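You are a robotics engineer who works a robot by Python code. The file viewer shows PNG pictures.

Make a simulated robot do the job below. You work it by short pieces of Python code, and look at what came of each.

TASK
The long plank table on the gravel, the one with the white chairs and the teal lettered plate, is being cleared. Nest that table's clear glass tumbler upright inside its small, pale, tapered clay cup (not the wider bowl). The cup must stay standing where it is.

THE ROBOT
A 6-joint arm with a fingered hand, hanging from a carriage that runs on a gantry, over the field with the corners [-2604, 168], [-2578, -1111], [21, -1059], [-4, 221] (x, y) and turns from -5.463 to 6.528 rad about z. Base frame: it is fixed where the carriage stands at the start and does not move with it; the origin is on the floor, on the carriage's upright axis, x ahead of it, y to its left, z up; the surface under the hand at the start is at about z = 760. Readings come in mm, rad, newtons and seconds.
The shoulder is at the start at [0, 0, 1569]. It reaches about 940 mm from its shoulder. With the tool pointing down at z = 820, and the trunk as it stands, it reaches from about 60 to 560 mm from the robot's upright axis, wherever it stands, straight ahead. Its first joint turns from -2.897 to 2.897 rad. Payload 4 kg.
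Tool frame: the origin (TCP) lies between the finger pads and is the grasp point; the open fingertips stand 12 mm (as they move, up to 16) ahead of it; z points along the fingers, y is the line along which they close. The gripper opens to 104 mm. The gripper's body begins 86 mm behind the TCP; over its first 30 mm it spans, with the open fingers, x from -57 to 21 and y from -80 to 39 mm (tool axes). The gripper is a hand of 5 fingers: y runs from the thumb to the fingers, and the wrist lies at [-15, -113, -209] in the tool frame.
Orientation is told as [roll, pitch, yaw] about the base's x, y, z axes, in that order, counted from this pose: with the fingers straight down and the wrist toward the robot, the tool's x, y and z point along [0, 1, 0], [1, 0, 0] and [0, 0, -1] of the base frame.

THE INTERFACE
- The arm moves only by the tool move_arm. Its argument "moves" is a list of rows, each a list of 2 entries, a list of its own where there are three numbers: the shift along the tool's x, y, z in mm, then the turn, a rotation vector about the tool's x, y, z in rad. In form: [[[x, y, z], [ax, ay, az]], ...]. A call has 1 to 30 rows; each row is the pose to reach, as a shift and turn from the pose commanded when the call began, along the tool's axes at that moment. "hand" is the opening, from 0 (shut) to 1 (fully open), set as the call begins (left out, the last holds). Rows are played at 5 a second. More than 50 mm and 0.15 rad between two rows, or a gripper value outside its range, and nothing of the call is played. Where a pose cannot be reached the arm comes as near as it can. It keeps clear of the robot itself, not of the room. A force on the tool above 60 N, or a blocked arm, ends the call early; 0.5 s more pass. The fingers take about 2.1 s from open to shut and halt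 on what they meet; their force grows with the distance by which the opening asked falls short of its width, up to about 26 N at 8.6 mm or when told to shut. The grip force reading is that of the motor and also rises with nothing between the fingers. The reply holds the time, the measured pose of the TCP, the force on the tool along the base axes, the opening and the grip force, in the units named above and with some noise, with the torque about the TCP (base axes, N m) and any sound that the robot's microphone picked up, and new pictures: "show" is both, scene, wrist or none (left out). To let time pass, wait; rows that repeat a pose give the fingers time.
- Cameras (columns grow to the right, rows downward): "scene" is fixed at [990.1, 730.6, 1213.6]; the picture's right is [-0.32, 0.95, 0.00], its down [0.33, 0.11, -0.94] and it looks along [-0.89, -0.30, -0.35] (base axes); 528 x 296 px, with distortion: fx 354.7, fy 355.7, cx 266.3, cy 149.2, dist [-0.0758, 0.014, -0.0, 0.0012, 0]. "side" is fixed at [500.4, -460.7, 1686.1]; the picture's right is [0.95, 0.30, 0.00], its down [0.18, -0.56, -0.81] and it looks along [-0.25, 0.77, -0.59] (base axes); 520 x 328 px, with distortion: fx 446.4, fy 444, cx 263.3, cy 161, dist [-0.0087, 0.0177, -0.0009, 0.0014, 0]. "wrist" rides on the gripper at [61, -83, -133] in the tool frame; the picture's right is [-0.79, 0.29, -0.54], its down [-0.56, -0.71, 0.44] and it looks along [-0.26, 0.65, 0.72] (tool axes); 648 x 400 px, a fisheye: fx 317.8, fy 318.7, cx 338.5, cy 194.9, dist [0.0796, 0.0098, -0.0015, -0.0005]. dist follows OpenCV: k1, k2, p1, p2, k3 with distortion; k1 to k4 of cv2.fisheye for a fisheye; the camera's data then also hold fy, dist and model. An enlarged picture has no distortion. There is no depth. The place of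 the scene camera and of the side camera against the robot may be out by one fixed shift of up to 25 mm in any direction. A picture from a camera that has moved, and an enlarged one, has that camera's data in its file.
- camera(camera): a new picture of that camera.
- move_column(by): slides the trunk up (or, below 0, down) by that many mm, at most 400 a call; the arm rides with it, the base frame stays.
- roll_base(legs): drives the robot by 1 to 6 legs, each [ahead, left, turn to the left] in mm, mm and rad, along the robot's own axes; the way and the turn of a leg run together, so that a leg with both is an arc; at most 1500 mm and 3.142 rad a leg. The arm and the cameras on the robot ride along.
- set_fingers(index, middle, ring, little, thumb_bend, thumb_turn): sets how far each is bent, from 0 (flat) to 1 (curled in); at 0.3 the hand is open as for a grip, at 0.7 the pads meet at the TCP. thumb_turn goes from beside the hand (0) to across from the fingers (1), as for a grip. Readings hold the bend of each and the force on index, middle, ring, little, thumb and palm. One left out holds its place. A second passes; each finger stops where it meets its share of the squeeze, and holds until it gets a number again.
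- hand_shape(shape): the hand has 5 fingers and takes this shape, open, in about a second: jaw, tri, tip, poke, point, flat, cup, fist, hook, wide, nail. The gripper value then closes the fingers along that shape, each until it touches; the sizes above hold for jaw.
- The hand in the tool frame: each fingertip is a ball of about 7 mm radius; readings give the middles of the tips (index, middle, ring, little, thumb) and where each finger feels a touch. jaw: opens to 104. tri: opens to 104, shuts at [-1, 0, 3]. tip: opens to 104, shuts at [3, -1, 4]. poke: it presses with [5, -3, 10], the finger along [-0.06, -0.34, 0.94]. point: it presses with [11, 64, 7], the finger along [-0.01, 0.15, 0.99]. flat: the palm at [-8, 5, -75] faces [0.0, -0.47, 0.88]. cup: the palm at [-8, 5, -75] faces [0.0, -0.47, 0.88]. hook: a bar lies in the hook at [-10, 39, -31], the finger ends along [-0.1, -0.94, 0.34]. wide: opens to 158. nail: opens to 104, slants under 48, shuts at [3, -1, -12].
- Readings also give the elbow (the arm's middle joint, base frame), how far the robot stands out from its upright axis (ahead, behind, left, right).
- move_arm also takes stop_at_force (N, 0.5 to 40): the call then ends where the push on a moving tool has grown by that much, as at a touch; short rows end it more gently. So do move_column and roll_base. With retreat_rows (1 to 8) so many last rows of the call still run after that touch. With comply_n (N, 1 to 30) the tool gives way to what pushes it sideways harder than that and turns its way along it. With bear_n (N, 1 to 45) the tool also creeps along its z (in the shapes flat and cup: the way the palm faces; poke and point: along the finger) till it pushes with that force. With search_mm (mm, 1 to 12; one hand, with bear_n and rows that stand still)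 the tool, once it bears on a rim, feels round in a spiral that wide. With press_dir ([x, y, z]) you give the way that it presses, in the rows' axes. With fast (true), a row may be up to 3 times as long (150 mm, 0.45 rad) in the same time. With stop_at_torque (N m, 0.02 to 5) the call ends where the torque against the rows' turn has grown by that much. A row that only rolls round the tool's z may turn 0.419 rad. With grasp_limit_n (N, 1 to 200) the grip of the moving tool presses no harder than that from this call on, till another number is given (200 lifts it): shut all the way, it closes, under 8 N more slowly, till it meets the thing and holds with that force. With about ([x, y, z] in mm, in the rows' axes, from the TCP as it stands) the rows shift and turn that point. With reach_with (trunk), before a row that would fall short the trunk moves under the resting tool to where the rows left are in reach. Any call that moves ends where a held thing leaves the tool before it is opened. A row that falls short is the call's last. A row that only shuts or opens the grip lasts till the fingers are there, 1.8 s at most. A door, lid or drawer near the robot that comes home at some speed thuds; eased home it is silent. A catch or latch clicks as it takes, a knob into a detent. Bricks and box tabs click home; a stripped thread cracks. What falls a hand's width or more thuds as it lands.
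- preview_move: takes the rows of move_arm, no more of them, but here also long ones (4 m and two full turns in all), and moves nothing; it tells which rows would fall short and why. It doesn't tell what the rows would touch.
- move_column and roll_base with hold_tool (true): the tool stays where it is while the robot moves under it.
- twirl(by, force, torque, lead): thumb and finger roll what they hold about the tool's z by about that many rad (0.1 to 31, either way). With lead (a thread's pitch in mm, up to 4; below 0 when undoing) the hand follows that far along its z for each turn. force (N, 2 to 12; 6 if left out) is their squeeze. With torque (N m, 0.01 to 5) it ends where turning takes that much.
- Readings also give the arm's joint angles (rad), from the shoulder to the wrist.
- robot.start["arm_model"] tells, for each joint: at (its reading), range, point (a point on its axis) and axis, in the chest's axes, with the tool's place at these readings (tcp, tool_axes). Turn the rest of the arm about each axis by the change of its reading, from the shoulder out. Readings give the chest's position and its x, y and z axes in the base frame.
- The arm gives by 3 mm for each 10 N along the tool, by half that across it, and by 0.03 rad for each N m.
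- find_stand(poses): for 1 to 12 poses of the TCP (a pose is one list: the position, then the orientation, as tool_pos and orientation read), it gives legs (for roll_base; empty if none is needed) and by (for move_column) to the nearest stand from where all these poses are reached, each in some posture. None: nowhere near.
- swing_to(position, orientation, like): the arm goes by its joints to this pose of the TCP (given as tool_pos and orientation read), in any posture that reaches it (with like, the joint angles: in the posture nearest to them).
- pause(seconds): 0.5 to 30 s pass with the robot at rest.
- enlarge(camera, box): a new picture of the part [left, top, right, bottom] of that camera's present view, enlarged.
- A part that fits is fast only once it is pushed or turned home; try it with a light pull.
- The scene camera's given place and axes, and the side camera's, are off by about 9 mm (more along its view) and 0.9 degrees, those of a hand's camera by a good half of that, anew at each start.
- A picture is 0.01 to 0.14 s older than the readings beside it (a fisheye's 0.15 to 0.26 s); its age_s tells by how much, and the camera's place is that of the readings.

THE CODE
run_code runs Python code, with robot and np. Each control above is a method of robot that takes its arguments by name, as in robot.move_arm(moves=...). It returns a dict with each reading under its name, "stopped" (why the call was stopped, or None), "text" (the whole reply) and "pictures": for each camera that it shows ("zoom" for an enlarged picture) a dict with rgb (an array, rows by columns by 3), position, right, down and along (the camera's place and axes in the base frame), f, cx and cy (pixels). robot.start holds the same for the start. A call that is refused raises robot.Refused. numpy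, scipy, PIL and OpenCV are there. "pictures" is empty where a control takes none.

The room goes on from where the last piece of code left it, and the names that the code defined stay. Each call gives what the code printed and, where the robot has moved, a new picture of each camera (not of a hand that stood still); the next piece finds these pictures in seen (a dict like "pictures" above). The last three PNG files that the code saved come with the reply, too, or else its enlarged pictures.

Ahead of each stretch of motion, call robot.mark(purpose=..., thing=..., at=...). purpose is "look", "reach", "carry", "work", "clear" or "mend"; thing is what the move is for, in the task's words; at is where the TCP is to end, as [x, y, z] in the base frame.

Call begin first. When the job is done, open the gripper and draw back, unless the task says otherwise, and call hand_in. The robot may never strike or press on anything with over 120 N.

Request:
begin()

```text
The code runs in /workdir/runs/start0.
time_s: 0.0
tool_pos: [-9.8, 552.7, 1039.8]
orientation: [-0.002, -0.001, 0.001]
contact_force: [0.6, -0.3, 0.8]
moment: [0.0, -0.01, 0.0]
grip_width: 103.8
finger_force: 0.0
shape: jaw
bend: [0.3, 0.3, 0.3, 0.3, 0.3, 0.98]
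finger forces: [0.0, 0.0, 0.1, 0.1, 0.1, 0.0]
fingertips: [[11.4, 57.6, 3.9], [-9.5, 59.2, 4.4], [-31.1, 59.0, 0.5], [-54.5, 54.6, -18.2], [0.9, -59.4, 1.6]]
joint angles: [-1.936, 0.911, 0.0, 0.319, 1.461, -0.97, 0.581]
elbow: [-115.5, 299.2, 1366.2]
trunk travel left (down, up): [-520.0, 78.0]
robot x, y, heading: [-0.7, -0.2, -0.003]
stands out: [263.0, 248.0, 633.0, 97.0]
chest position: [0.1, -0.4, 1569.6]
chest axes: [[1.0, 0.0, 0.0], [0.0, 1.0, 0.0], [0.0, 0.0, 1.0]]
at 0 s; pictures: scene, wrist, side
```

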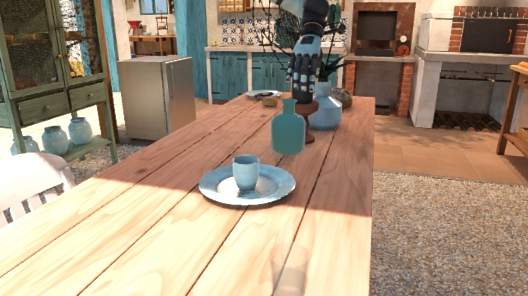

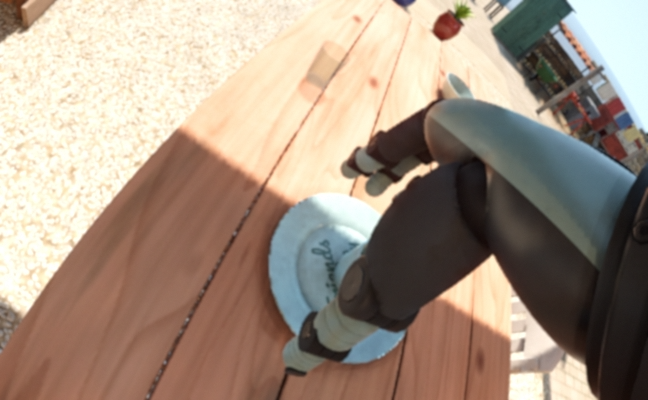

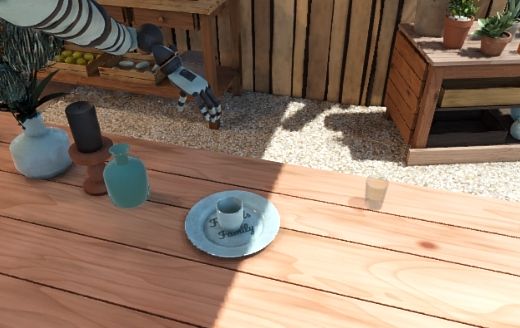

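```python
print(robot.start.keys())
print(robot.start['arm_model'])
for k,v in robot.start['pictures'].items():
    print(k,{a:(b if a!='rgb' else b.shape) for a,b in v.items()})
from PIL import Image
def sv(p,name,scale=1):
    im=Image.fromarray(np.asarray(p['rgb']).astype(np.uint8))
    if scale!=1: im=im.resize((im.width*scale,im.height*scale),Image.LANCZOS)
    im.save(name)
for k,v in robot.start['pictures'].items(): sv(v,k+'0.png',3 if k!='wrist' else 2)
```

```text
dict_keys(['stopped', 'text', 'time_s', 'tool_pos', 'orientation', 'contact_force', 'moment', 'grip_width', 'finger_force', 'shape', 'bend', 'finger forces', 'fingertips', 'joint angles', 'elbow', 'trunk travel left (down, up)', 'robot x, y, heading', 'stands out', 'chest position', 'chest axes', 'pictures', 'arm_model'])
{'at': [-1.93609, 0.91176, 0.0, 0.31922, 1.46014, -0.97023, 0.58137], 'range': [[-2.86234, 2.86234], [-1.15192, 2.16421], [0.0, 0.0], [0.03491, 2.56563], [-1.46608, 1.46608], [-2.00713, 2.00713], [-3.00197, 3.00197]], 'point': [[0.0, 0.0, 102.8], [0.0, 0.0, 0.0], [-31.9, 83.3, -69.0], [-114.4, 299.0, -200.5], [-192.8, 503.9, -317.8], [-123.1, 539.3, -320.7], [-81.0, 539.2, -376.6]], 'axis': [[0.0, 0.0, -1.0], [0.934, 0.3573, 0.0], [0.0, 0.0, 0.0], [0.934, 0.3573, 0.0], [0.1191, -0.3113, -0.9428], [0.438, -0.8357, 0.3313], [0.6018, -0.0012, -0.7986]], 'slides': [False, False, False, False, False, False, False], 'tcp': [-9.6, 554.0, -529.9], 'tool_axes': [[0.0007, 1.0, -0.0009], [1.0, -0.0007, 0.0], [0.0, -0.0009, -1.0]]}
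scene {'position': array([ 990.1,  730.6, 1213.6]), 'right': array([-0.318 ,  0.9481,  0.    ]), 'down': array([ 0.3276,  0.1099, -0.9384]), 'along': array([-0.8897, -0.2984, -0.3455]), 'f': 354.7, 'cx': 266.3, 'cy': 149.2, 'fy': 355.7, 'dist': array([-0.0758,  0.014 , -0.    ,  0.0012,  0.    ]), 'model': 'radial', 'age_s': 0.102, 'rgb': (296, 528, 3)}
wrist {'position': array([ -92.7,  615.8, 1172.5]), 'right': array([ 0.2874, -0.7889,  0.5431]), 'down': array([-0.7059, -0.5578, -0.4366]), 'along': array([ 0.6473, -0.258 , -0.7173]), 'f': 317.8, 'cx': 338.5, 'cy': 194.9, 'fy': 318.7, 'dist': array([ 0.0796,  0.0098, -0.0015, -0.0005]), 'model': 'fisheye', 'age_s': 0.185, 'rgb': (400, 648, 3)}
side {'position': array([ 500.4, -460.7, 1686.1]), 'right': array([0.9529, 0.3032, 0.    ]), 'down': array([ 0.1783, -0.5604, -0.8088]), 'along': array([-0.2452,  0.7707, -0.5881]), 'f': 446.4, 'cx': 263.3, 'cy': 161.0, 'fy': 444.0, 'dist': array([-0.0087,  0.0177, -0.0009,  0.0014,  0.    ]), 'model': 'radial', 'age_s': 0.101, 'rgb': (328, 520, 3)}
at 0 s; pictures: scene0.png, wrist0.png, side0.png
```

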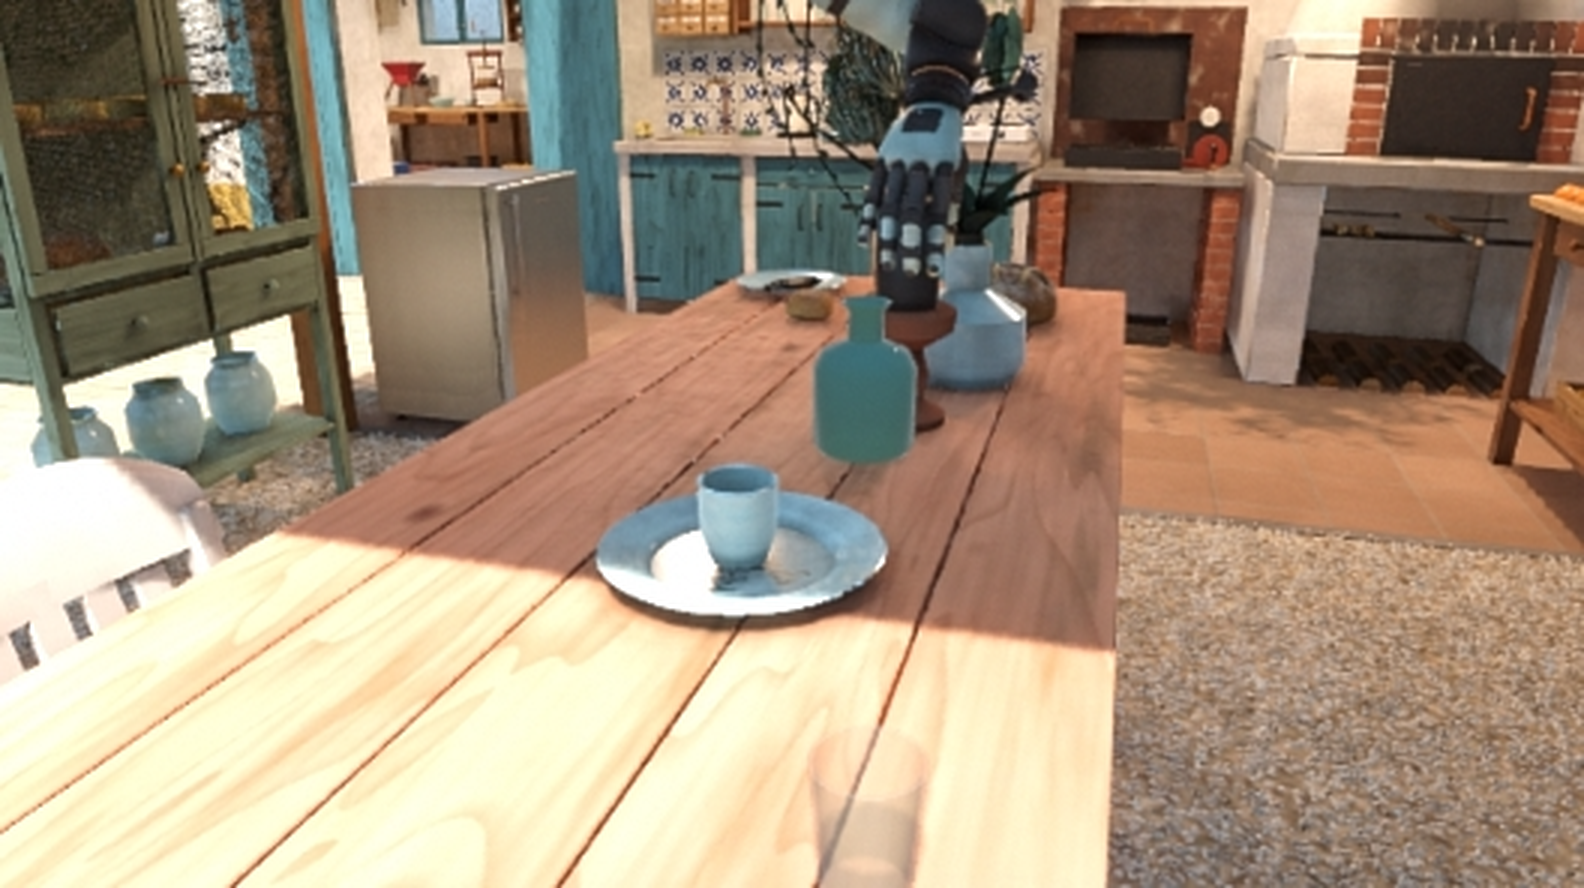

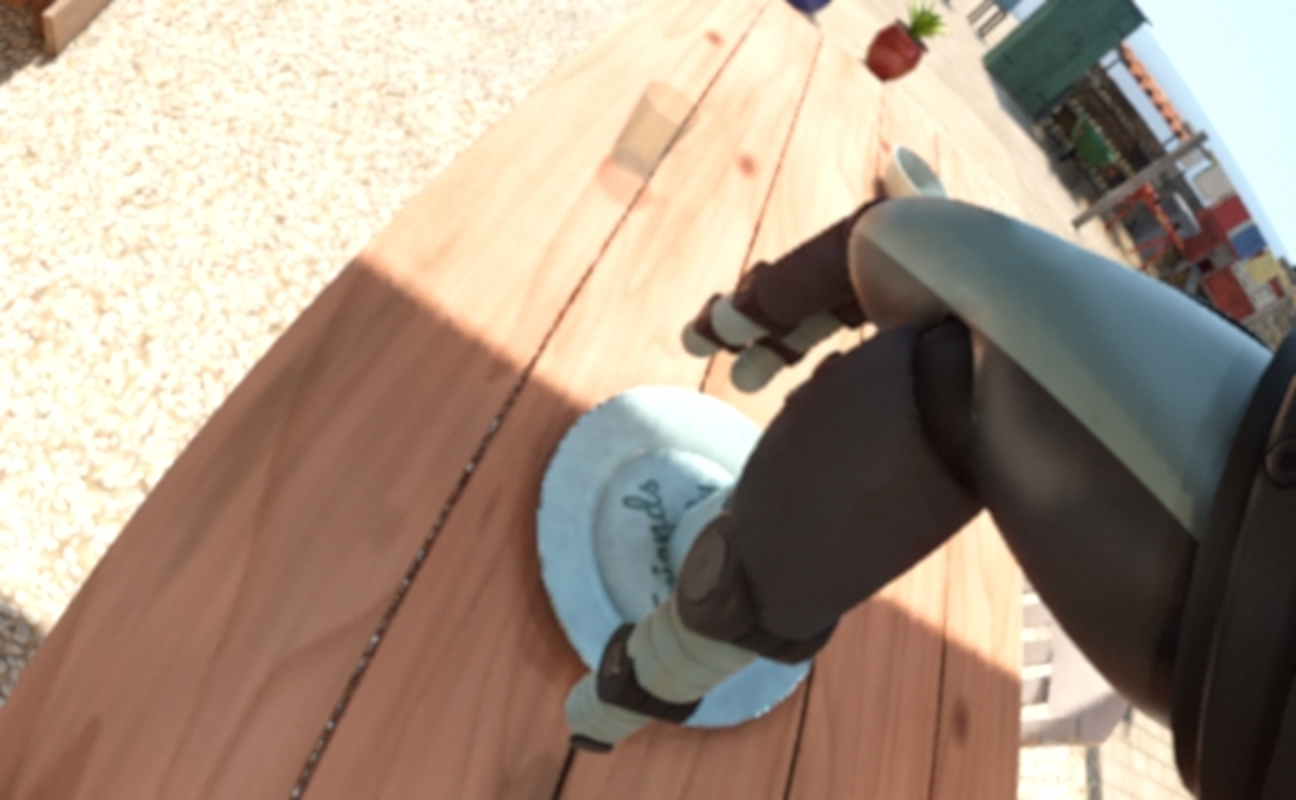

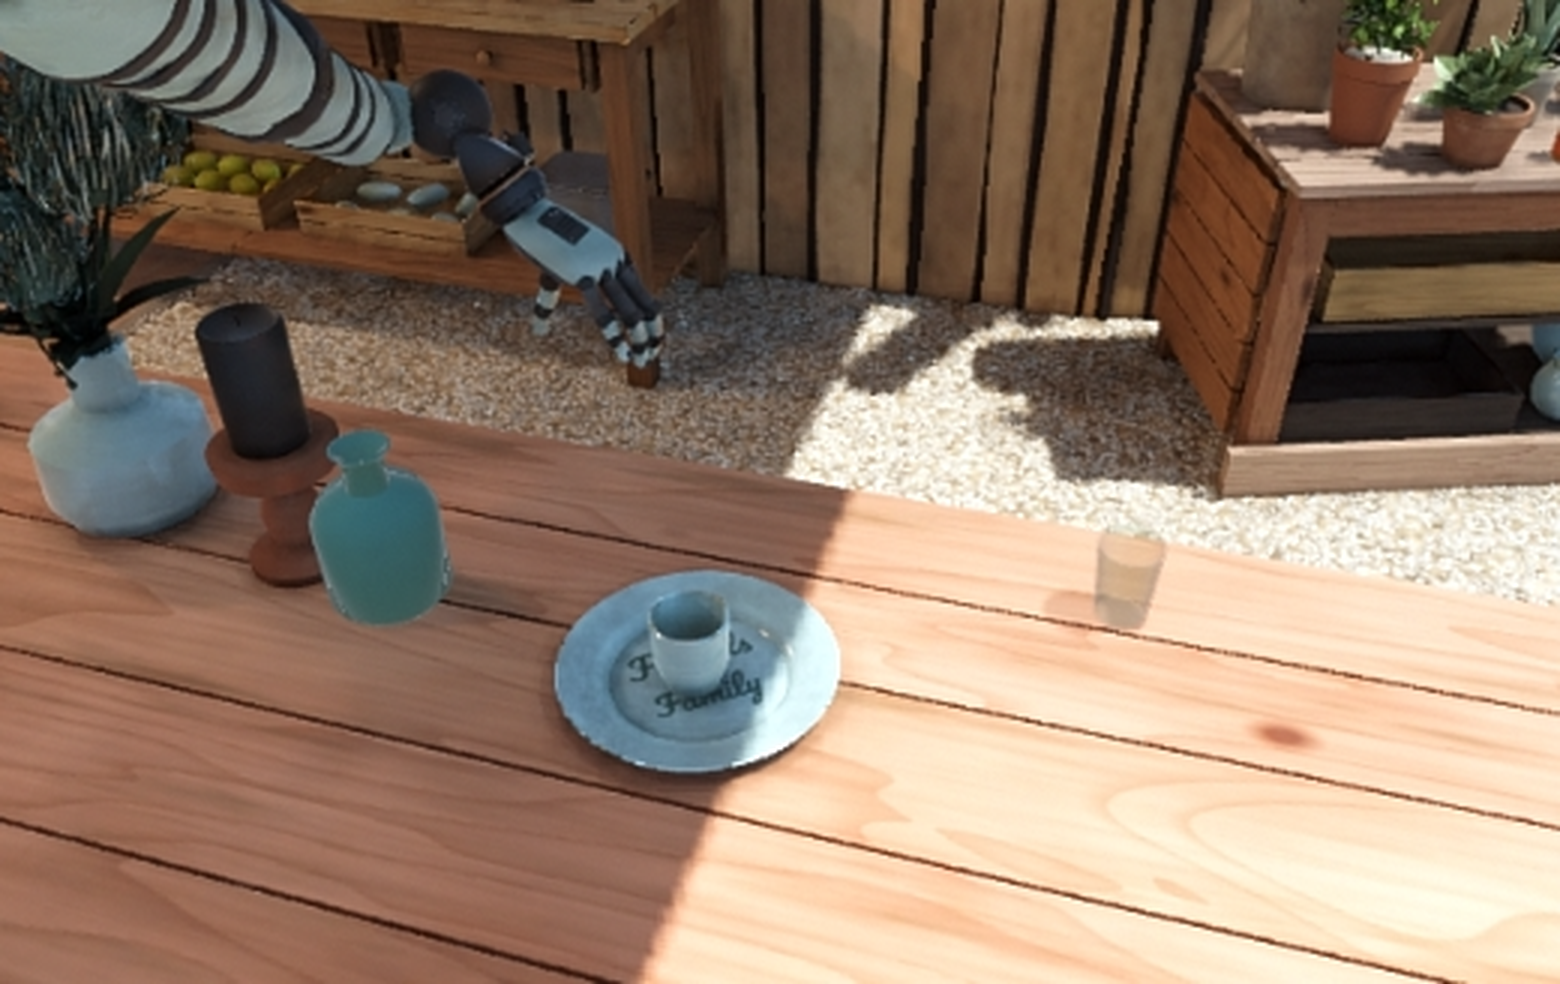

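```python
Z={}
def zoom(cam,box,name):
    r=robot.enlarge(camera=cam,box=box)
    p=r['pictures']['zoom']; Z[name]=p
    sv(p,name+'.png')
    print(name,{a:(b if a!='rgb' else b.shape) for a,b in p.items()})
    return p
zoom('scene',[215,75,365,125],'sc_far')
zoom('wrist',[380,0,530,110],'wr_far')
zoom('scene',[195,140,305,210],'sc_cup')
```

```text
sc_far {'position': array([ 990.1,  730.6, 1213.6]), 'right': array([-0.318 ,  0.9481,  0.    ]), 'down': array([ 0.3276,  0.1099, -0.9384]), 'along': array([-0.8897, -0.2984, -0.3455]), 'f': 1239.8, 'cx': 180.2, 'cy': 320.5, 'age_s': 0.102, 'rgb': (296, 528, 3)}
wr_far {'position': array([ -92.7,  615.8, 1172.5]), 'right': array([ 0.2874, -0.7889,  0.5431]), 'down': array([-0.7059, -0.5578, -0.4366]), 'along': array([ 0.6473, -0.258 , -0.7173]), 'f': 1066.5, 'cx': -142.7, 'cy': 870.3, 'age_s': 0.185, 'rgb': (648, 648, 3)}
sc_cup {'position': array([ 990.1,  730.6, 1213.6]), 'right': array([-0.318 ,  0.9481,  0.    ]), 'down': array([ 0.3276,  0.1099, -0.9384]), 'along': array([-0.8897, -0.2984, -0.3455]), 'f': 1495.3, 'cx': 333.3, 'cy': 38.9, 'age_s': 0.102, 'rgb': (296, 528, 3)}
at 0 s; pictures: sc_far.png, wr_far.png, sc_cup.png
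```

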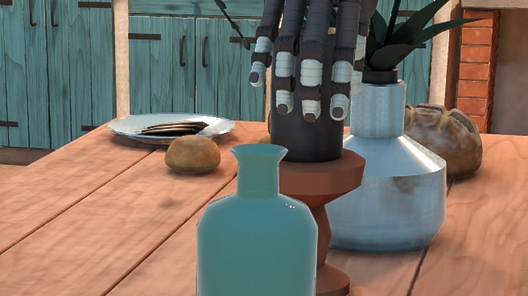

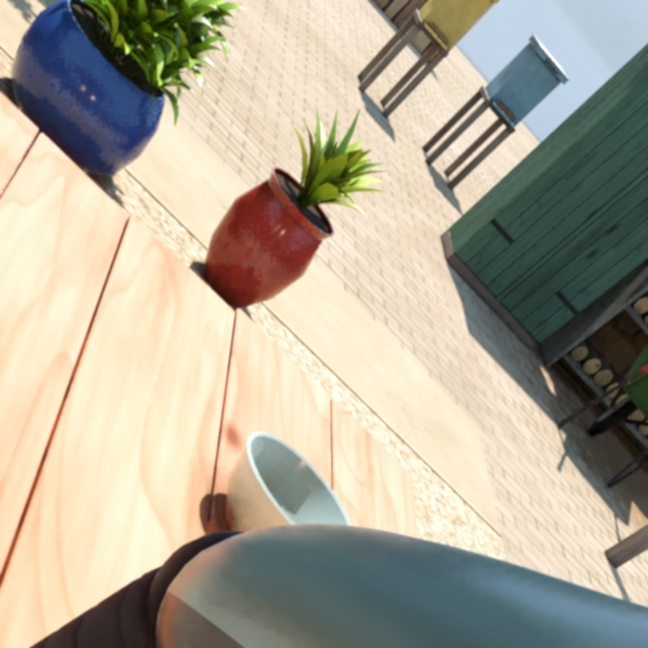

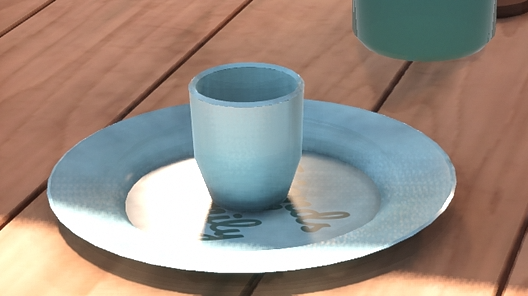

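```python
zoom('side',[200,185,260,240],'sd_cup')
zoom('side',[345,165,410,220],'sd_gl')
zoom('scene',[250,235,330,296],'sc_gl')
```

```text
sd_cup {'position': array([ 500.4, -460.7, 1686.1]), 'right': array([0.9529, 0.3032, 0.    ]), 'down': array([ 0.1783, -0.5604, -0.8088]), 'along': array([-0.2452,  0.7707, -0.5881]), 'f': 2640.0, 'cx': 457.0, 'cy': -143.0, 'age_s': 0.101, 'rgb': (327, 520, 3)}
sd_gl {'position': array([ 500.4, -460.7, 1686.1]), 'right': array([0.9529, 0.3032, 0.    ]), 'down': array([ 0.1783, -0.5604, -0.8088]), 'along': array([-0.2452,  0.7707, -0.5881]), 'f': 2640.0, 'cx': -415.2, 'cy': -23.9, 'age_s': 0.101, 'rgb': (327, 520, 3)}
sc_gl {'position': array([ 990.1,  730.6, 1213.6]), 'right': array([-0.318 ,  0.9481,  0.    ]), 'down': array([ 0.3276,  0.1099, -0.9384]), 'along': array([-0.8897, -0.2984, -0.3455]), 'f': 1676.8, 'cx': 150.5, 'cy': -406.2, 'age_s': 0.102, 'rgb': (296, 528, 3)}
at 0 s; pictures: sd_cup.png, sd_gl.png, sc_gl.png
```

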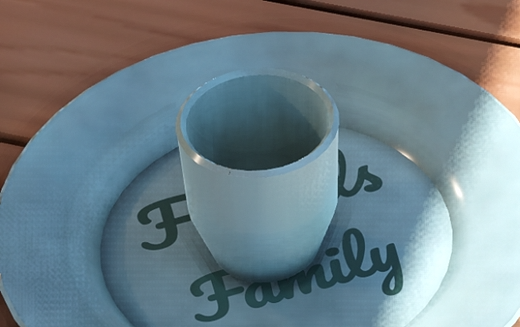

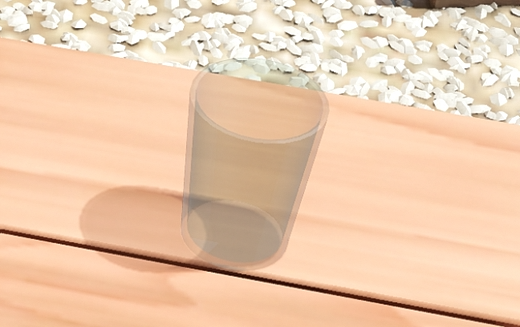

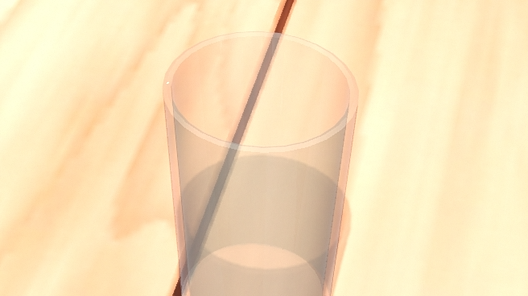

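```python
zoom('wrist',[285,30,365,110],'wr_gl')
zoom('wrist',[425,55,490,120],'wr_bowl')
zoom('wrist',[260,185,420,370],'wr_plate')
```

```text
wr_gl {'position': array([ -92.7,  615.8, 1172.5]), 'right': array([ 0.2874, -0.7889,  0.5431]), 'down': array([-0.7059, -0.5578, -0.4366]), 'along': array([ 0.6473, -0.258 , -0.7173]), 'f': 2248.7, 'cx': 427.3, 'cy': 1257.6, 'age_s': 0.185, 'rgb': (648, 648, 3)}
wr_bowl {'position': array([ -92.7,  615.8, 1172.5]), 'right': array([ 0.2874, -0.7889,  0.5431]), 'down': array([-0.7059, -0.5578, -0.4366]), 'along': array([ 0.6473, -0.258 , -0.7173]), 'f': 2417.3, 'cx': -661.1, 'cy': 1211.1, 'age_s': 0.185, 'rgb': (648, 648, 3)}
wr_plate {'position': array([ -92.7,  615.8, 1172.5]), 'right': array([ 0.2874, -0.7889,  0.5431]), 'down': array([-0.7059, -0.5578, -0.4366]), 'along': array([ 0.6473, -0.258 , -0.7173]), 'f': 1016.4, 'cx': 318.4, 'cy': 32.1, 'age_s': 0.185, 'rgb': (648, 648, 3)}
at 0 s; pictures: wr_gl.png, wr_bowl.png, wr_plate.png
```

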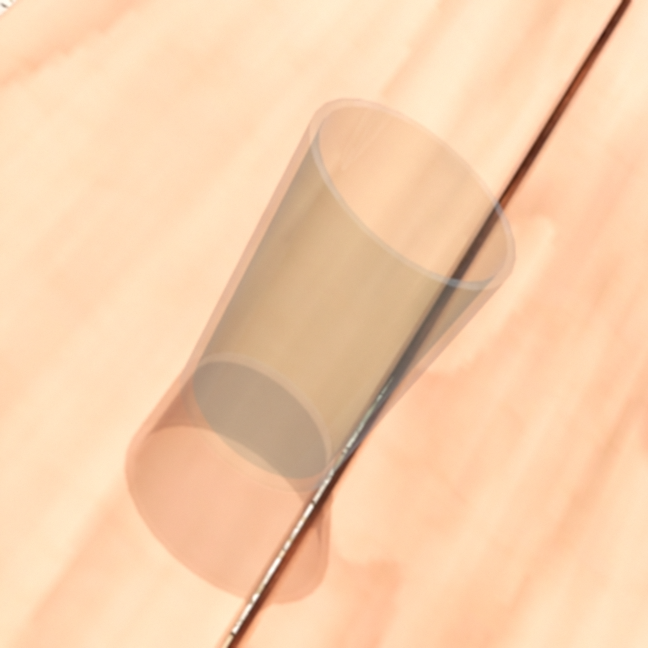

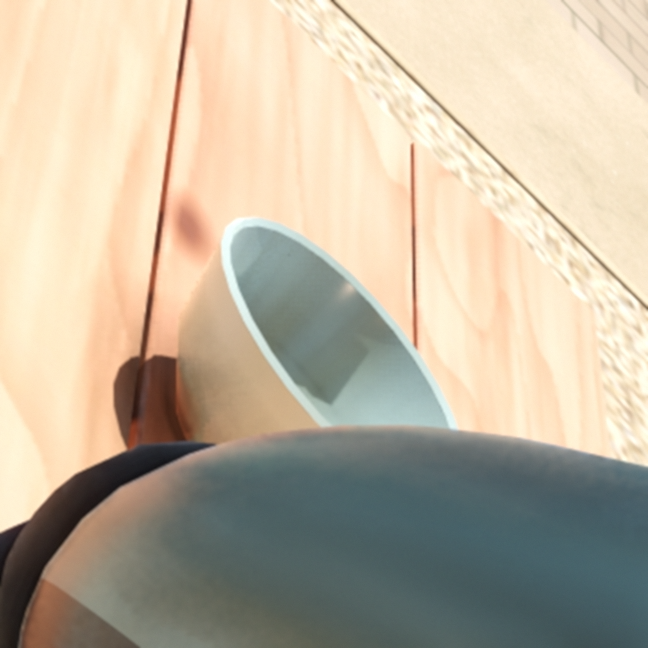

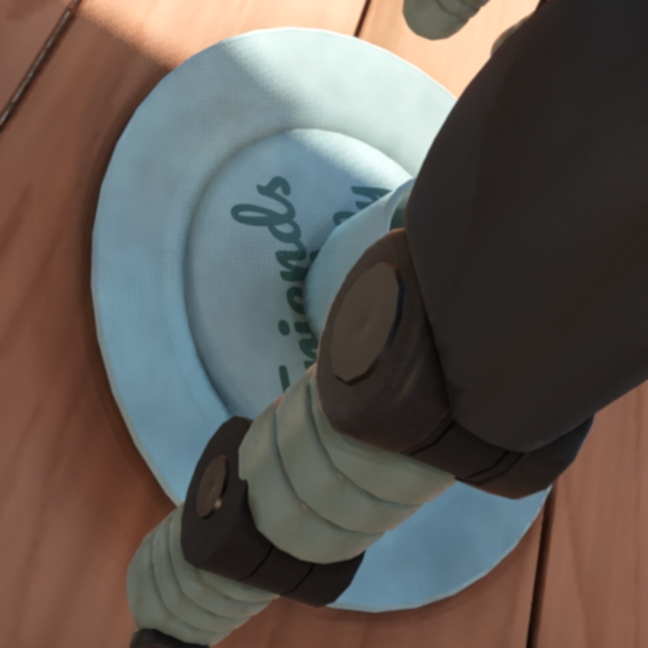

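```python
import cv2
def ray(p,u,v):
    if 'dist' in p and p.get('model') is not None:
        K=np.array([[p['f'],0,p['cx']],[0,p['fy'],p['cy']],[0,0,1]])
        pt=np.array([[[u,v]]],float)
        if p['model']=='fisheye': x,y=cv2.fisheye.undistortPoints(pt,K,np.array(p['dist'],float))[0,0]
        else: x,y=cv2.undistortPoints(pt,K,np.array(p['dist'],float))[0,0]
    else:
        x=(u-p['cx'])/p['f']; y=(v-p['cy'])/p['f']
    d=np.array(p['along'])+x*np.array(p['right'])+y*np.array(p['down'])
    return np.array(p['position'],float), d/np.linalg.norm(d)
def onz(p,u,v,z):
    o,d=ray(p,u,v); return o+d*(z-o[2])/d[2]
def tri(rs):
    A=np.zeros((3,3));b=np.zeros(3)
    for o,d in rs:
        M=np.eye(3)-np.outer(d,d);A+=M;b+=M@o
    X=np.linalg.solve(A,b)
    return X,[np.linalg.norm(np.cross(X-o,d)) for o,d in rs]
def proj(p,X):
    X=np.atleast_2d(X)-np.array(p['position'])
    c=np.stack([X@np.array(p['right']),X@np.array(p['down']),X@np.array(p['along'])],1)
    if 'dist' in p and p.get('model') is not None:
        K=np.array([[p['f'],0,p['cx']],[0,p['fy'],p['cy']],[0,0,1]])
        if p['model']=='fisheye': return cv2.fisheye.projectPoints(c[None].astype(float),np.zeros(3),np.zeros(3),K,np.array(p['dist'],float))[0][0]
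        return cv2.projectPoints(c.astype(float),np.zeros(3),np.zeros(3),K,np.array(p['dist'],float))[0][:,0]
    return np.stack([p['cx']+p['f']*c[:,0]/c[:,2],p['cy']+p['f']*c[:,1]/c[:,2]],1)
np.set_printoptions(precision=1,suppress=True)
print('gl rim',tri([ray(Z['sd_gl'],260,101),ray(Z['sc_gl'],261,91),ray(Z['wr_gl'],412,194)]))
print('gl rim sd sc',tri([ray(Z['sd_gl'],260,101),ray(Z['sc_gl'],261,91)]))
print('gl rim sd wr',tri([ray(Z['sd_gl'],260,101),ray(Z['wr_gl'],412,194)]))
print('gl rim sc wr',tri([ray(Z['sc_gl'],261,91),ray(Z['wr_gl'],412,194)]))
print('gl base',tri([ray(Z['sd_gl'],235,235),ray(Z['wr_gl'],261,424)]))
print(onz(Z['sd_gl'],235,235,760),onz(Z['wr_gl'],261,424,760))
print('cup rim',tri([ray(Z['sd_cup'],258,122),ray(Z['sc_cup'],246.5,84)]))
X,_=tri([ray(Z['sd_cup'],258,122),ray(Z['sc_cup'],246.5,84)])
for n,w in (('sd_cup',163),('sc_cup',115)):
    p=Z[n];print(n,w*((X-p['position'])@p['along'])/p['f'])
X,_=tri([ray(Z['sd_gl'],260,101),ray(Z['sc_gl'],261,91),ray(Z['wr_gl'],412,194)])
for n,w in (('sd_gl',138),('sc_gl',195)):
    p=Z[n];print(n,w*((X-p['position'])@p['along'])/p['f'])
for z in (800,820,840):
    a=onz(Z['wr_bowl'],232,222,z);b=onz(Z['wr_bowl'],455,450,z);print(z,a,b,np.linalg.norm(a-b))
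print(onz(Z['wr_bowl'],200,440,760))
```

```text
gl rim (array([513.5, 619.5, 855.3]), [np.float64(7.106648923647549), np.float64(8.99553879300835), np.float64(3.4603807932384294)])
gl rim sd sc (array([514.2, 616.6, 857.2]), [np.float64(7.736561245158668), np.float64(7.736561245158701)])
gl rim sd wr (array([509. , 623.5, 857.8]), [np.float64(1.5548223770387244), np.float64(1.554822377038777)])
gl rim sc wr (array([519.3, 617.9, 852.1]), [np.float64(4.977512507892711), np.float64(4.97751250789255)])
gl base (array([509.2, 621.6, 770.3]), [np.float64(1.664575485189658), np.float64(1.6645754851897605)])
[510.1 636.1 760. ] [522.1 620.7 760. ]
cup rim (array([135.4, 389.8, 851.7]), [np.float64(9.613404652880973), np.float64(9.613404652880877)])
sd_cup 76.29123477321012
sc_cup 75.9179285869534
sd_gl 68.88797839876928
sc_gl 67.56269011390961
800 [1056.   261.8  800. ] [1041.8  110.2  800. ] 152.19733682432425
820 [994.3 280.8 820. ] [980.9 137.4 820. ] 144.0256677330854
840 [932.7 299.8 840. ] [920.  164.5 840. ] 135.8539986418465
[953.  228.5 760. ]
at 0 s; pictures: none, as the robot has not moved
```

```python
S=robot.start['pictures']
print('bottle',tri([ray(S['side'],359/3,447/3),ray(S['scene'],868/3,301/3)]))
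print('candle top',onz(S['side'],290/3,555/3,765), onz(S['side'],240/3,322/3,1050))
print('vase',onz(S['side'],130/3,480/3,765),onz(S['scene'],975/3,370/3,765))
# hand fingertips as check of the fixed cameras
from scipy.spatial.transform import Rotation as Rot
R0=np.array([[0,1,0],[1,0,0],[0,0,-1]],float).T
def Rof(o): return Rot.from_euler('xyz',o).as_matrix()@R0
st=robot.start
tips=np.array(st['tool_pos'])+np.array(st['fingertips'])@Rof(st['orientation']).T
print(tips)
for c in ('scene','side','wrist'): print(c,proj(S[c],tips))
for yaw in (0,0.3,0.6,0.9):
    print(yaw,robot.find_stand(poses=[[512,620,845,0,0,yaw],[512,620,980,0,0,yaw],[135,390,980,0,0,yaw],[135,390,870,0,0,yaw]])['text'])
zoom('scene',[275,55,335,100],'sc_hand')
zoom('side',[165,75,235,135],'sd_hand')
```

```text
bottle (array([-212.4,  418.8,  950.3]), [np.float64(9.907311051305875), np.float64(9.907311051305964)])
candle top [-362.6  452.8  765. ] [-354.7  465.2 1050. ]
vase [-625.1  516.2  765. ] [-574.1  489.   765. ]
[[  47.8  564.1 1035.9]
 [  49.4  543.3 1035.5]
 [  49.2  521.7 1039.4]
 [  44.8  498.3 1058.2]
 [ -69.2  553.5 1038.1]]
scene [[319.1  89.4]
 [311.3  89.2]
 [303.6  87.2]
 [295.8  79.6]
 [322.8  81.5]]
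side [[221.4 116.3]
 [219.2 120.1]
 [216.1 122.6]
 [210.9 120.7]
 [182.7 111.3]]
wrist [[349.4 178. ]
 [374.4 194.9]
 [402.1 210.4]
 [445.8 223.1]
 [299.4 371.1]]
0 legs: None
by: None
0.3 legs: None
by: None
0.6 legs: None
by: None
0.9 legs: None
by: None
sc_hand {'position': array([ 990.1,  730.6, 1213.6]), 'right': array([-0.3,  0.9,  0. ]), 'down': array([ 0.3,  0.1, -0.9]), 'along': array([-0.9, -0.3, -0.3]), 'f': 2306.8, 'cx': 10.7, 'cy': 615.3, 'age_s': 0.102, 'rgb': (296, 528, 3)}
sd_hand {'position': array([ 500.4, -460.7, 1686.1]), 'right': array([1. , 0.3, 0. ]), 'down': array([ 0.2, -0.6, -0.8]), 'along': array([-0.2,  0.8, -0.6]), 'f': 2423.9, 'cx': 604.1, 'cy': 469.4, 'age_s': 0.101, 'rgb': (327, 520, 3)}
at 0 s; pictures: scene, wrist, side, sc_hand.png, sd_hand.png
```

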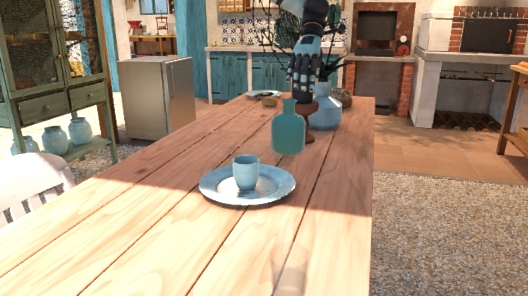

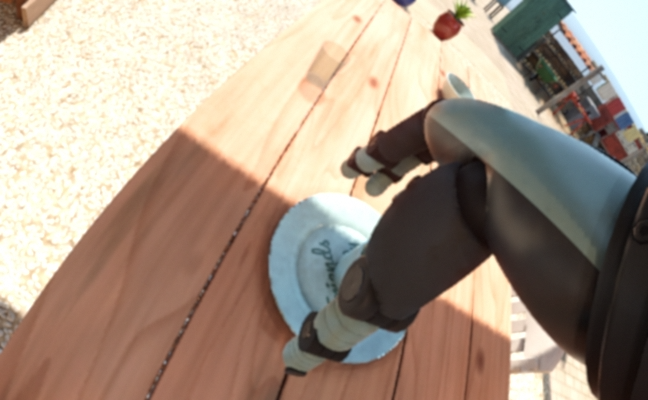

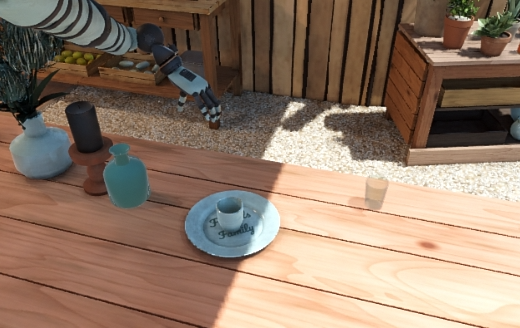

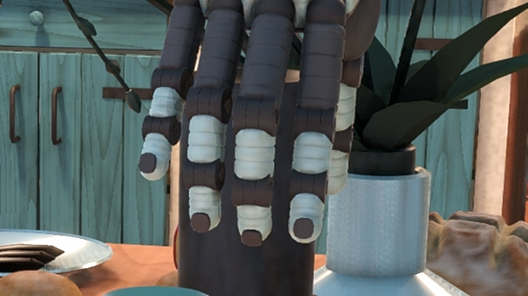

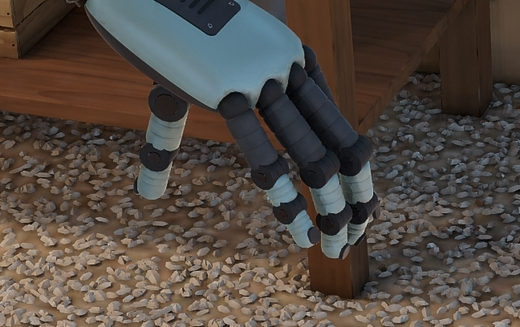

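```python
from scipy.optimize import least_squares
AM=robot.start['arm_model']
q0=np.array(AM['at']); rng=np.array(AM['range']); PT=np.array(AM['point']); AX=np.array(AM['axis'])
tcp0=np.array(AM['tcp']); TA=np.array(AM['tool_axes']).T
act=[0,1,3,4,5,6]
def fk(q,full=False):
    R=np.eye(3);t=np.zeros(3);pts=[]
    for i in range(7):
        pts.append(R@PT[i]+t)
        if i==2: continue
        a=AX[i]/np.linalg.norm(AX[i]); Ri=Rot.from_rotvec(a*(q[i]-q0[i])).as_matrix()
        t=t+R@(PT[i]-Ri@PT[i]); R=R@Ri
    if full: return R@tcp0+t,R@TA,np.array(pts)
    return R@tcp0+t,R@TA
def ik(pos,R,chest,seed,head=0.0):
    Rc=Rot.from_euler('z',head).as_matrix()
    p=Rc.T@(np.array(pos)-np.array(chest)); Rt=Rc.T@R
    def f(x):
        q=np.zeros(7);q[act]=x
        a,b=fk(q)
        return np.r_[a-p,300*Rot.from_matrix(b@Rt.T).as_rotvec()]
    lo,hi=rng[act,0],rng[act,1]
    r=least_squares(f,np.clip(np.array(seed)[act],lo+1e-4,hi-1e-4),bounds=(lo,hi),max_nfev=80)
    q=np.zeros(7);q[act]=r.x
    return q,np.linalg.norm(r.fun)
np.set_printoptions(precision=2,suppress=True,linewidth=160)
for name,P in (('glass',[515,625,845]),('cup',[135,400,880])):
  for chest in ([0,200,1400],[0,200,1300],[0,200,1200],[0,100,1300],[0,100,1200]):
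    for yaw in (0,0.3,0.6,0.9):
        q,e=ik(P,Rof([0,0,yaw]),chest,q0)
        print(name,chest,yaw,q,round(e,1))
```

```text
glass [0, 200, 1400] 0 [-0.89  0.73  0.    0.66  0.73 -0.8   0.2 ] 0.0
glass [0, 200, 1400] 0.3 [-0.81  0.6   0.    0.9   0.47 -0.87  0.05] 0.0
glass [0, 200, 1400] 0.6 [-0.69  0.56  0.    0.98  0.09 -0.9   0.  ] 0.0
glass [0, 200, 1400] 0.9 [-0.58  0.6   0.    0.91 -0.3  -0.87 -0.03] 0.0
glass [0, 200, 1300] 0 [-0.92  0.75  0.    0.96  1.09 -1.   -0.21] 0.0
glass [0, 200, 1300] 0.3 [-0.84  0.64  0.    1.17  0.78 -1.11 -0.28] 0.0
glass [0, 200, 1300] 0.6 [-0.71  0.56  0.    1.28  0.18 -1.2  -0.08] 0.0
glass [0, 200, 1300] 0.9 [-0.55  0.61  0.    1.21 -0.53 -1.15  0.21] 0.0
glass [0, 200, 1200] 0 [-0.93  0.91  0.    1.03  1.47 -1.06 -0.63] 1.5
glass [0, 200, 1200] 0.3 [-0.88  0.81  0.    1.23  1.3  -1.22 -0.81] 0.0
glass [0, 200, 1200] 0.6 [-0.78  0.69  0.    1.4   0.75 -1.41 -0.6 ] 0.0
glass [0, 200, 1200] 0.9 [-0.77  0.71  0.    1.44  0.76 -1.55 -0.86] 38.4
glass [0, 100, 1300] 0 [-0.98  1.15  0.    0.13  0.72 -0.72  0.34] 7.0
glass [0, 100, 1300] 0.3 [-0.93  0.91  0.    0.64  0.62 -0.91  0.02] 0.0
glass [0, 100, 1300] 0.6 [-0.84  0.81  0.    0.84  0.27 -1.   -0.03] 0.0
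glass [0, 100, 1300] 0.9 [-0.73  0.82  0.    0.82 -0.19 -0.99  0.02] 0.0
glass [0, 100, 1200] 0 [-1.01  1.16  0.    0.44  1.04 -0.94 -0.04] 0.0
glass [0, 100, 1200] 0.3 [-0.96  0.98  0.    0.83  0.93 -1.09 -0.32] 0.0
glass [0, 100, 1200] 0.6 [-0.87  0.87  0.    1.04  0.51 -1.24 -0.27] 0.0
glass [0, 100, 1200] 0.9 [-0.71  0.87  0.    1.04 -0.37 -1.25  0.2 ] 0.0
cup [0, 200, 1400] 0 [-1.88  0.63  0.    0.03  1.47 -0.89  0.85] 231.7
cup [0, 200, 1400] 0.3 [-1.66 -0.48  0.    2.27  1.47 -0.98 -0.21] 47.2
cup [0, 200, 1400] 0.6 [-1.74 -0.51  0.    2.34  1.47 -1.   -0.41] 10.9
cup [0, 200, 1400] 0.9 [-1.02 -0.65  0.    2.37  0.15 -1.07 -0.04] 0.0
cup [0, 200, 1300] 0 [-1.67  0.8   0.    0.03  1.47 -0.92  0.53] 296.1
cup [0, 200, 1300] 0.3 [-1.76  0.79  0.    0.03  1.47 -0.85  0.38] 317.0
cup [0, 200, 1300] 0.6 [-1.85  0.77  0.    0.03  1.47 -0.79  0.24] 341.8
cup [0, 200, 1300] 0.9 [-0.9  -0.56  0.    2.57 -0.02 -1.37  0.02] 29.0
cup [0, 200, 1200] 0 [-1.45  1.04  0.    0.03  1.47 -1.01  0.14] 356.9
cup [0, 200, 1200] 0.3 [-1.45  1.09  0.    0.03  1.47 -1.03 -0.15] 370.4
cup [0, 200, 1200] 0.6 [-1.39  1.18  0.    0.03  1.47 -1.15 -0.57] 385.2
cup [0, 200, 1200] 0.9 [-1.09  1.31  0.    0.03  1.47 -1.54 -1.3 ] 393.7
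cup [0, 100, 1300] 0 [-1.64  0.97  0.    0.03  1.47 -0.94  0.41] 231.7
cup [0, 100, 1300] 0.3 [-1.69  0.98  0.    0.03  1.47 -0.9   0.2 ] 253.1
cup [0, 100, 1300] 0.6 [-1.56 -0.25  0.    2.39  1.47 -1.09 -0.69] 74.2
cup [0, 100, 1300] 0.9 [-1.51 -0.23  0.    2.44  1.47 -1.24 -0.99] 47.1
cup [0, 100, 1200] 0 [-1.51  1.15  0.    0.03  1.47 -1.02  0.15] 284.3
cup [0, 100, 1200] 0.3 [-1.53  1.2   0.    0.03  1.47 -1.02 -0.12] 296.1
cup [0, 100, 1200] 0.6 [-1.51  1.26  0.    0.03  1.47 -1.09 -0.45] 311.4
cup [0, 100, 1200] 0.9 [-1.41  1.34  0.    0.03  1.47 -1.28 -0.9 ] 325.7
at 0 s; pictures: none, as the robot has not moved
```

```python
def margin(q): return np.min(np.minimum(q[act]-rng[act,0],rng[act,1]-q[act]))
seedg=np.array([-0.69,0.56,0,0.98,0.09,-0.9,0]); seedc=np.array([-1.02,-0.65,0,2.3,0.15,-1.07,0])
for cy in (140,170,200):
  for cz in (1380,1410,1440,1470):
    out=[]
    for P,yaw,s in (([515,625,840],0.7,seedg),([515,625,960],0.7,seedg),([135,400,965],None,seedc),([135,400,865],None,seedc)):
        if yaw is None: yaw=np.arctan2(P[1]-cy,P[0]+5)-0.07
        q,e=ik(P,Rof([0,0,yaw]),[-5,cy,cz],s)
        out.append((round(yaw,2),round(q[3],2),round(margin(q),2),round(e,1)))
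    print(cy,cz,[tuple(float(a) for a in o) for o in out])
```

```text
140 1380 [(0.7, 0.71, 0.68, 0.0), (0.7, 1.12, 0.82, 0.0), (1.01, 2.57, 0.0, 1.1), (1.01, 2.31, 0.26, 0.0)]
140 1410 [(0.7, 0.49, 0.45, 0.0), (0.7, 1.05, 0.9, 0.0), (1.01, 2.5, 0.07, 0.0), (1.01, 2.22, 0.35, 0.0)]
140 1440 [(0.7, 0.21, 0.18, 8.9), (0.7, 0.96, 0.93, 0.0), (1.01, 2.43, 0.0, 1.3), (1.01, 2.13, 0.44, 0.0)]
140 1470 [(0.7, 0.21, 0.18, 25.0), (0.7, 0.85, 0.82, 0.0), (1.01, 2.34, 0.23, 0.0), (1.01, 2.03, 0.54, 0.0)]
170 1380 [(0.7, 0.88, 0.85, 0.0), (0.7, 1.24, 0.77, 0.0), (0.95, 2.57, 0.0, 17.4), (0.95, 2.35, 0.22, 0.0)]
170 1410 [(0.7, 0.73, 0.7, 0.0), (0.7, 1.17, 0.85, 0.0), (0.95, 2.54, 0.02, 0.0), (0.95, 2.26, 0.31, 0.0)]
170 1440 [(0.7, 0.5, 0.46, 0.0), (0.7, 1.09, 0.93, 0.0), (0.95, 2.47, 0.1, 1.3), (0.95, 2.16, 0.4, 0.0)]
170 1470 [(0.7, 0.21, 0.18, 9.8), (0.7, 1.0, 0.96, 0.0), (0.95, 2.38, 0.19, 0.0), (0.95, 2.07, 0.5, 0.0)]
200 1380 [(0.7, 1.01, 0.98, 0.0), (0.7, 1.33, 0.72, 0.0), (0.89, 2.57, 0.0, 31.7), (0.89, 2.38, 0.18, 0.0)]
200 1410 [(0.7, 0.89, 0.85, 0.0), (0.7, 1.27, 0.8, 0.0), (0.89, 2.57, 0.0, 6.0), (0.89, 2.29, 0.27, 0.0)]
200 1440 [(0.7, 0.72, 0.69, 0.0), (0.7, 1.2, 0.89, 0.0), (0.89, 2.5, 0.06, 0.0), (0.89, 2.2, 0.37, 0.0)]
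200 1470 [(0.7, 0.45, 0.41, 0.0), (0.7, 1.11, 0.98, 0.0), (0.89, 2.41, 0.15, 0.0), (0.89, 2.1, 0.47, 0.0)]
at 0 s; pictures: none, as the robot has not moved
```

```python
chest=[-5,190,1448]
q=seedg
for s in np.linspace(0,1,9):
    P=np.array([515,625,960])*(1-s)+np.array([135,400,960])*s
    yaw=0.66*(1-s)+0.93*s
    q,e=ik(P,Rof([0,0,yaw]),chest,q); print(P,round(yaw,2),q,round(e,1), fk(q,True)[2][3]+chest)
for z in (930,900,870):
    q,e=ik([135,400,z],Rof([0,0,yaw]),chest,q); print(z,q,round(e,1), fk(q,True)[2][3]+chest)
print(ik([515,625,840],Rof([0,0,0.66]),chest,seedg))
q=q0
for s in np.linspace(0,1,11):
    P=np.array([-10,553,1040])*(1-s)+np.array([515,435,1060])*s
    yaw=0.66*s
    q,e=ik(P,Rof([0,0,yaw]),[0,0,1569.6],q); print(P,round(yaw,2),q,round(e,1))
```

```text
[515. 625. 960.] 0.66 [-0.68  0.58  0.    1.15  0.03 -1.08 -0.01] 0.0 [ 179.97  339.95 1154.76]
[467.5  596.88 960.  ] 0.69 [-0.68  0.42  0.    1.42 -0.02 -1.19  0.01] 0.0 [ 140.41  308.2  1120.02]
[420.   568.75 960.  ] 0.73 [-0.68  0.28  0.    1.64 -0.1  -1.26  0.05] 0.0 [ 102.63  276.74 1096.46]
[372.5  540.62 960.  ] 0.76 [-0.66  0.14  0.    1.82 -0.23 -1.31  0.15] 0.0 [  65.82  245.27 1081.1 ]
[325.  512.5 960. ] 0.8 [-0.63  0.02  0.    1.98 -0.44 -1.33  0.3 ] 0.0 [  29.98  215.39 1072.74]
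[277.5  484.38 960.  ] 0.83 [-0.57 -0.1   0.    2.12 -0.71 -1.33  0.49] 0.0 [  -5.21  189.88 1070.26]
[230.   456.25 960.  ] 0.86 [-0.52 -0.22  0.    2.25 -0.91 -1.31  0.62] 0.0 [ -44.59  167.33 1073.02]
[182.5  428.12 960.  ] 0.9 [-0.51 -0.39  0.    2.37 -0.85 -1.27  0.52] 0.0 [ -98.53  137.09 1085.86]
[135. 400. 960.] 0.93 [-0.76 -0.6   0.    2.45 -0.29 -1.2   0.13] 0.0 [-137.35   64.86 1117.08]
930 [-0.88 -0.62  0.    2.36 -0.06 -1.1   0.02] 0.0 [-124.08   45.66 1119.86]
900 [-0.9  -0.62  0.    2.27 -0.04 -1.01  0.01] 0.0 [-122.16   43.54 1120.11]
870 [-0.9  -0.61  0.    2.18 -0.03 -0.92 -0.  ] 0.0 [-119.93   44.6  1118.85]
(array([-0.68,  0.68,  0.  ,  0.6 ,  0.01, -0.63,  0.01]), np.float64(8.637146855665681e-13))
[ -10.  553. 1040.] 0.0 [-1.94  0.91  0.    0.33  1.47 -0.97  0.58] 0.5
[  42.5  541.2 1042. ] 0.07 [-1.85  0.83  0.    0.48  1.47 -0.94  0.4 ] 19.0
[  95.   529.4 1044. ] 0.13 [-1.74  0.67  0.    0.79  1.47 -0.92  0.17] 26.7
[ 147.5  517.6 1046. ] 0.2 [-1.64  0.54  0.    1.08  1.47 -0.93 -0.05] 18.7
[ 200.   505.8 1048. ] 0.26 [-1.53  0.48  0.    1.24  1.47 -0.96 -0.25] 2.2
[ 252.5  494.  1050. ] 0.33 [-1.41  0.44  0.    1.32  1.33 -0.99 -0.31] 0.0
[ 305.   482.2 1052. ] 0.4 [-1.27  0.42  0.    1.36  1.14 -1.04 -0.31] 0.0
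[ 357.5  470.4 1054. ] 0.46 [-1.12  0.41  0.    1.37  0.89 -1.07 -0.27] 0.0
[ 410.   458.6 1056. ] 0.53 [-0.97  0.42  0.    1.34  0.59 -1.09 -0.18] 0.0
[ 462.5  446.8 1058. ] 0.59 [-0.82  0.48  0.    1.26  0.29 -1.08 -0.08] 0.0
[ 515.  435. 1060.] 0.66 [-0.69  0.57  0.    1.11  0.03 -1.03 -0.01] 0.0
at 0 s; pictures: none, as the robot has not moved
```

```python
zoom('wrist',[325,140,405,220],'wr_tips')
zoom('wrist',[265,320,345,400],'wr_thumb')
from PIL import ImageDraw
def big(name,box,s=3,out=None):
    im=Image.fromarray(np.asarray(Z[name]['rgb']).astype(np.uint8)).crop(box)
    im=im.resize((im.width*s,im.height*s),Image.BICUBIC); im.save(out or name+'_b.png')
zoom('side',[175,180,290,265],'sd_plate')
```

```text
wr_tips {'position': array([ -92.7,  615.8, 1172.5]), 'right': array([ 0.29, -0.79,  0.54]), 'down': array([-0.71, -0.56, -0.44]), 'along': array([ 0.65, -0.26, -0.72]), 'f': 2417.3, 'cx': 118.1, 'cy': 439.4, 'age_s': 0.185, 'rgb': (648, 648, 3)}
wr_thumb {'position': array([ -92.7,  615.8, 1172.5]), 'right': array([ 0.29, -0.79,  0.54]), 'down': array([-0.71, -0.56, -0.44]), 'along': array([ 0.65, -0.26, -0.72]), 'f': 2014.5, 'cx': 565.0, 'cy': -822.8, 'age_s': 0.185, 'rgb': (648, 648, 3)}
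sd_plate {'position': array([ 500.4, -460.7, 1686.1]), 'right': array([0.95, 0.3 , 0.  ]), 'down': array([ 0.18, -0.56, -0.81]), 'along': array([-0.25,  0.77, -0.59]), 'f': 1705.1, 'cx': 377.9, 'cy': -73.0, 'age_s': 0.101, 'rgb': (327, 520, 3)}
at 0 s; pictures: wr_tips.png, wr_thumb.png, sd_plate.png
```

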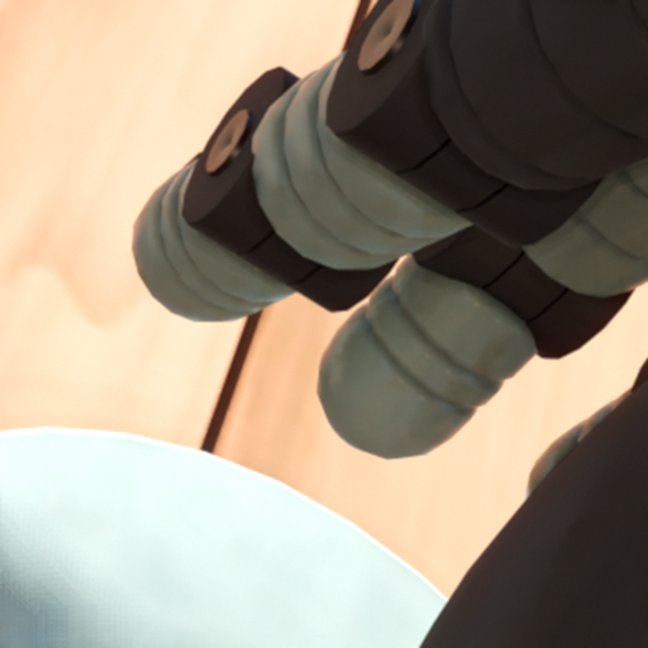

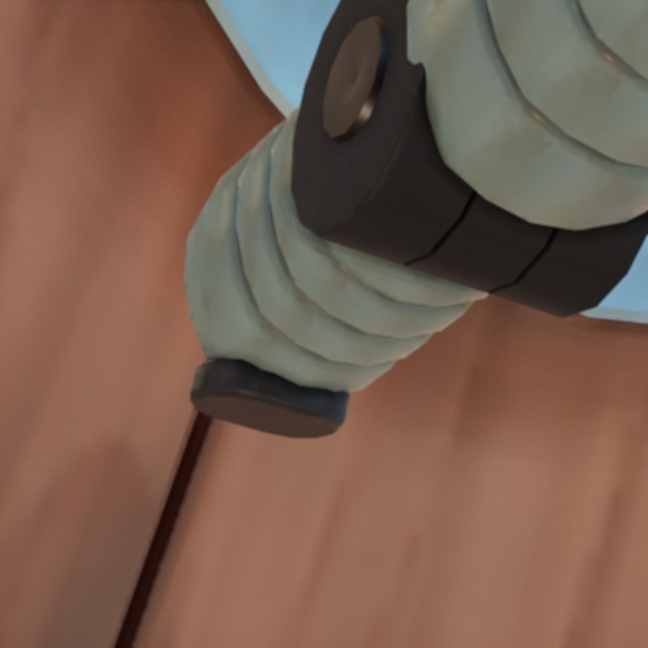

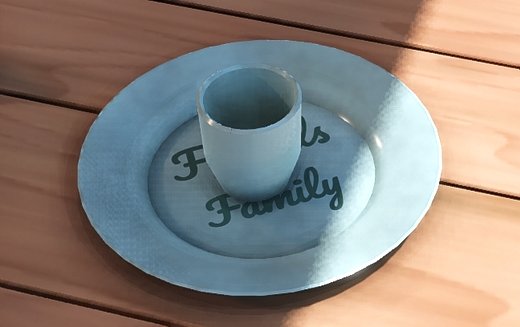

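```python
def grid(name,box,s,out,contrast=False):
    a=np.asarray(Z[name]['rgb']).astype(np.uint8)
    im=Image.fromarray(a).crop(box)
    if contrast:
        from PIL import ImageOps; im=ImageOps.autocontrast(im,cutoff=1)
    im=im.resize((im.width*s,im.height*s),Image.BICUBIC); d=ImageDraw.Draw(im)
    for x in range((box[0]//20+1)*20,box[2],20):
        X=(x-box[0]+0.5)*s; d.line([(X,0),(X,8)],fill=(255,0,0)); d.text((X+2,8),str(x),fill=(255,0,0))
    for y in range((box[1]//20+1)*20,box[3],20):
        Y=(y-box[1]+0.5)*s; d.line([(0,Y),(8,Y)],fill=(255,0,0)); d.text((10,Y-4),str(y),fill=(255,0,0))
    im.save(out)
grid('sd_gl',(160,40,360,290),4,'a.png',True)
grid('sd_cup',(160,50,360,300),4,'b.png')
grid('sc_cup',(170,45,330,225),5,'c.png')
```

```text
at 0 s; pictures: a.png, b.png, c.png
```

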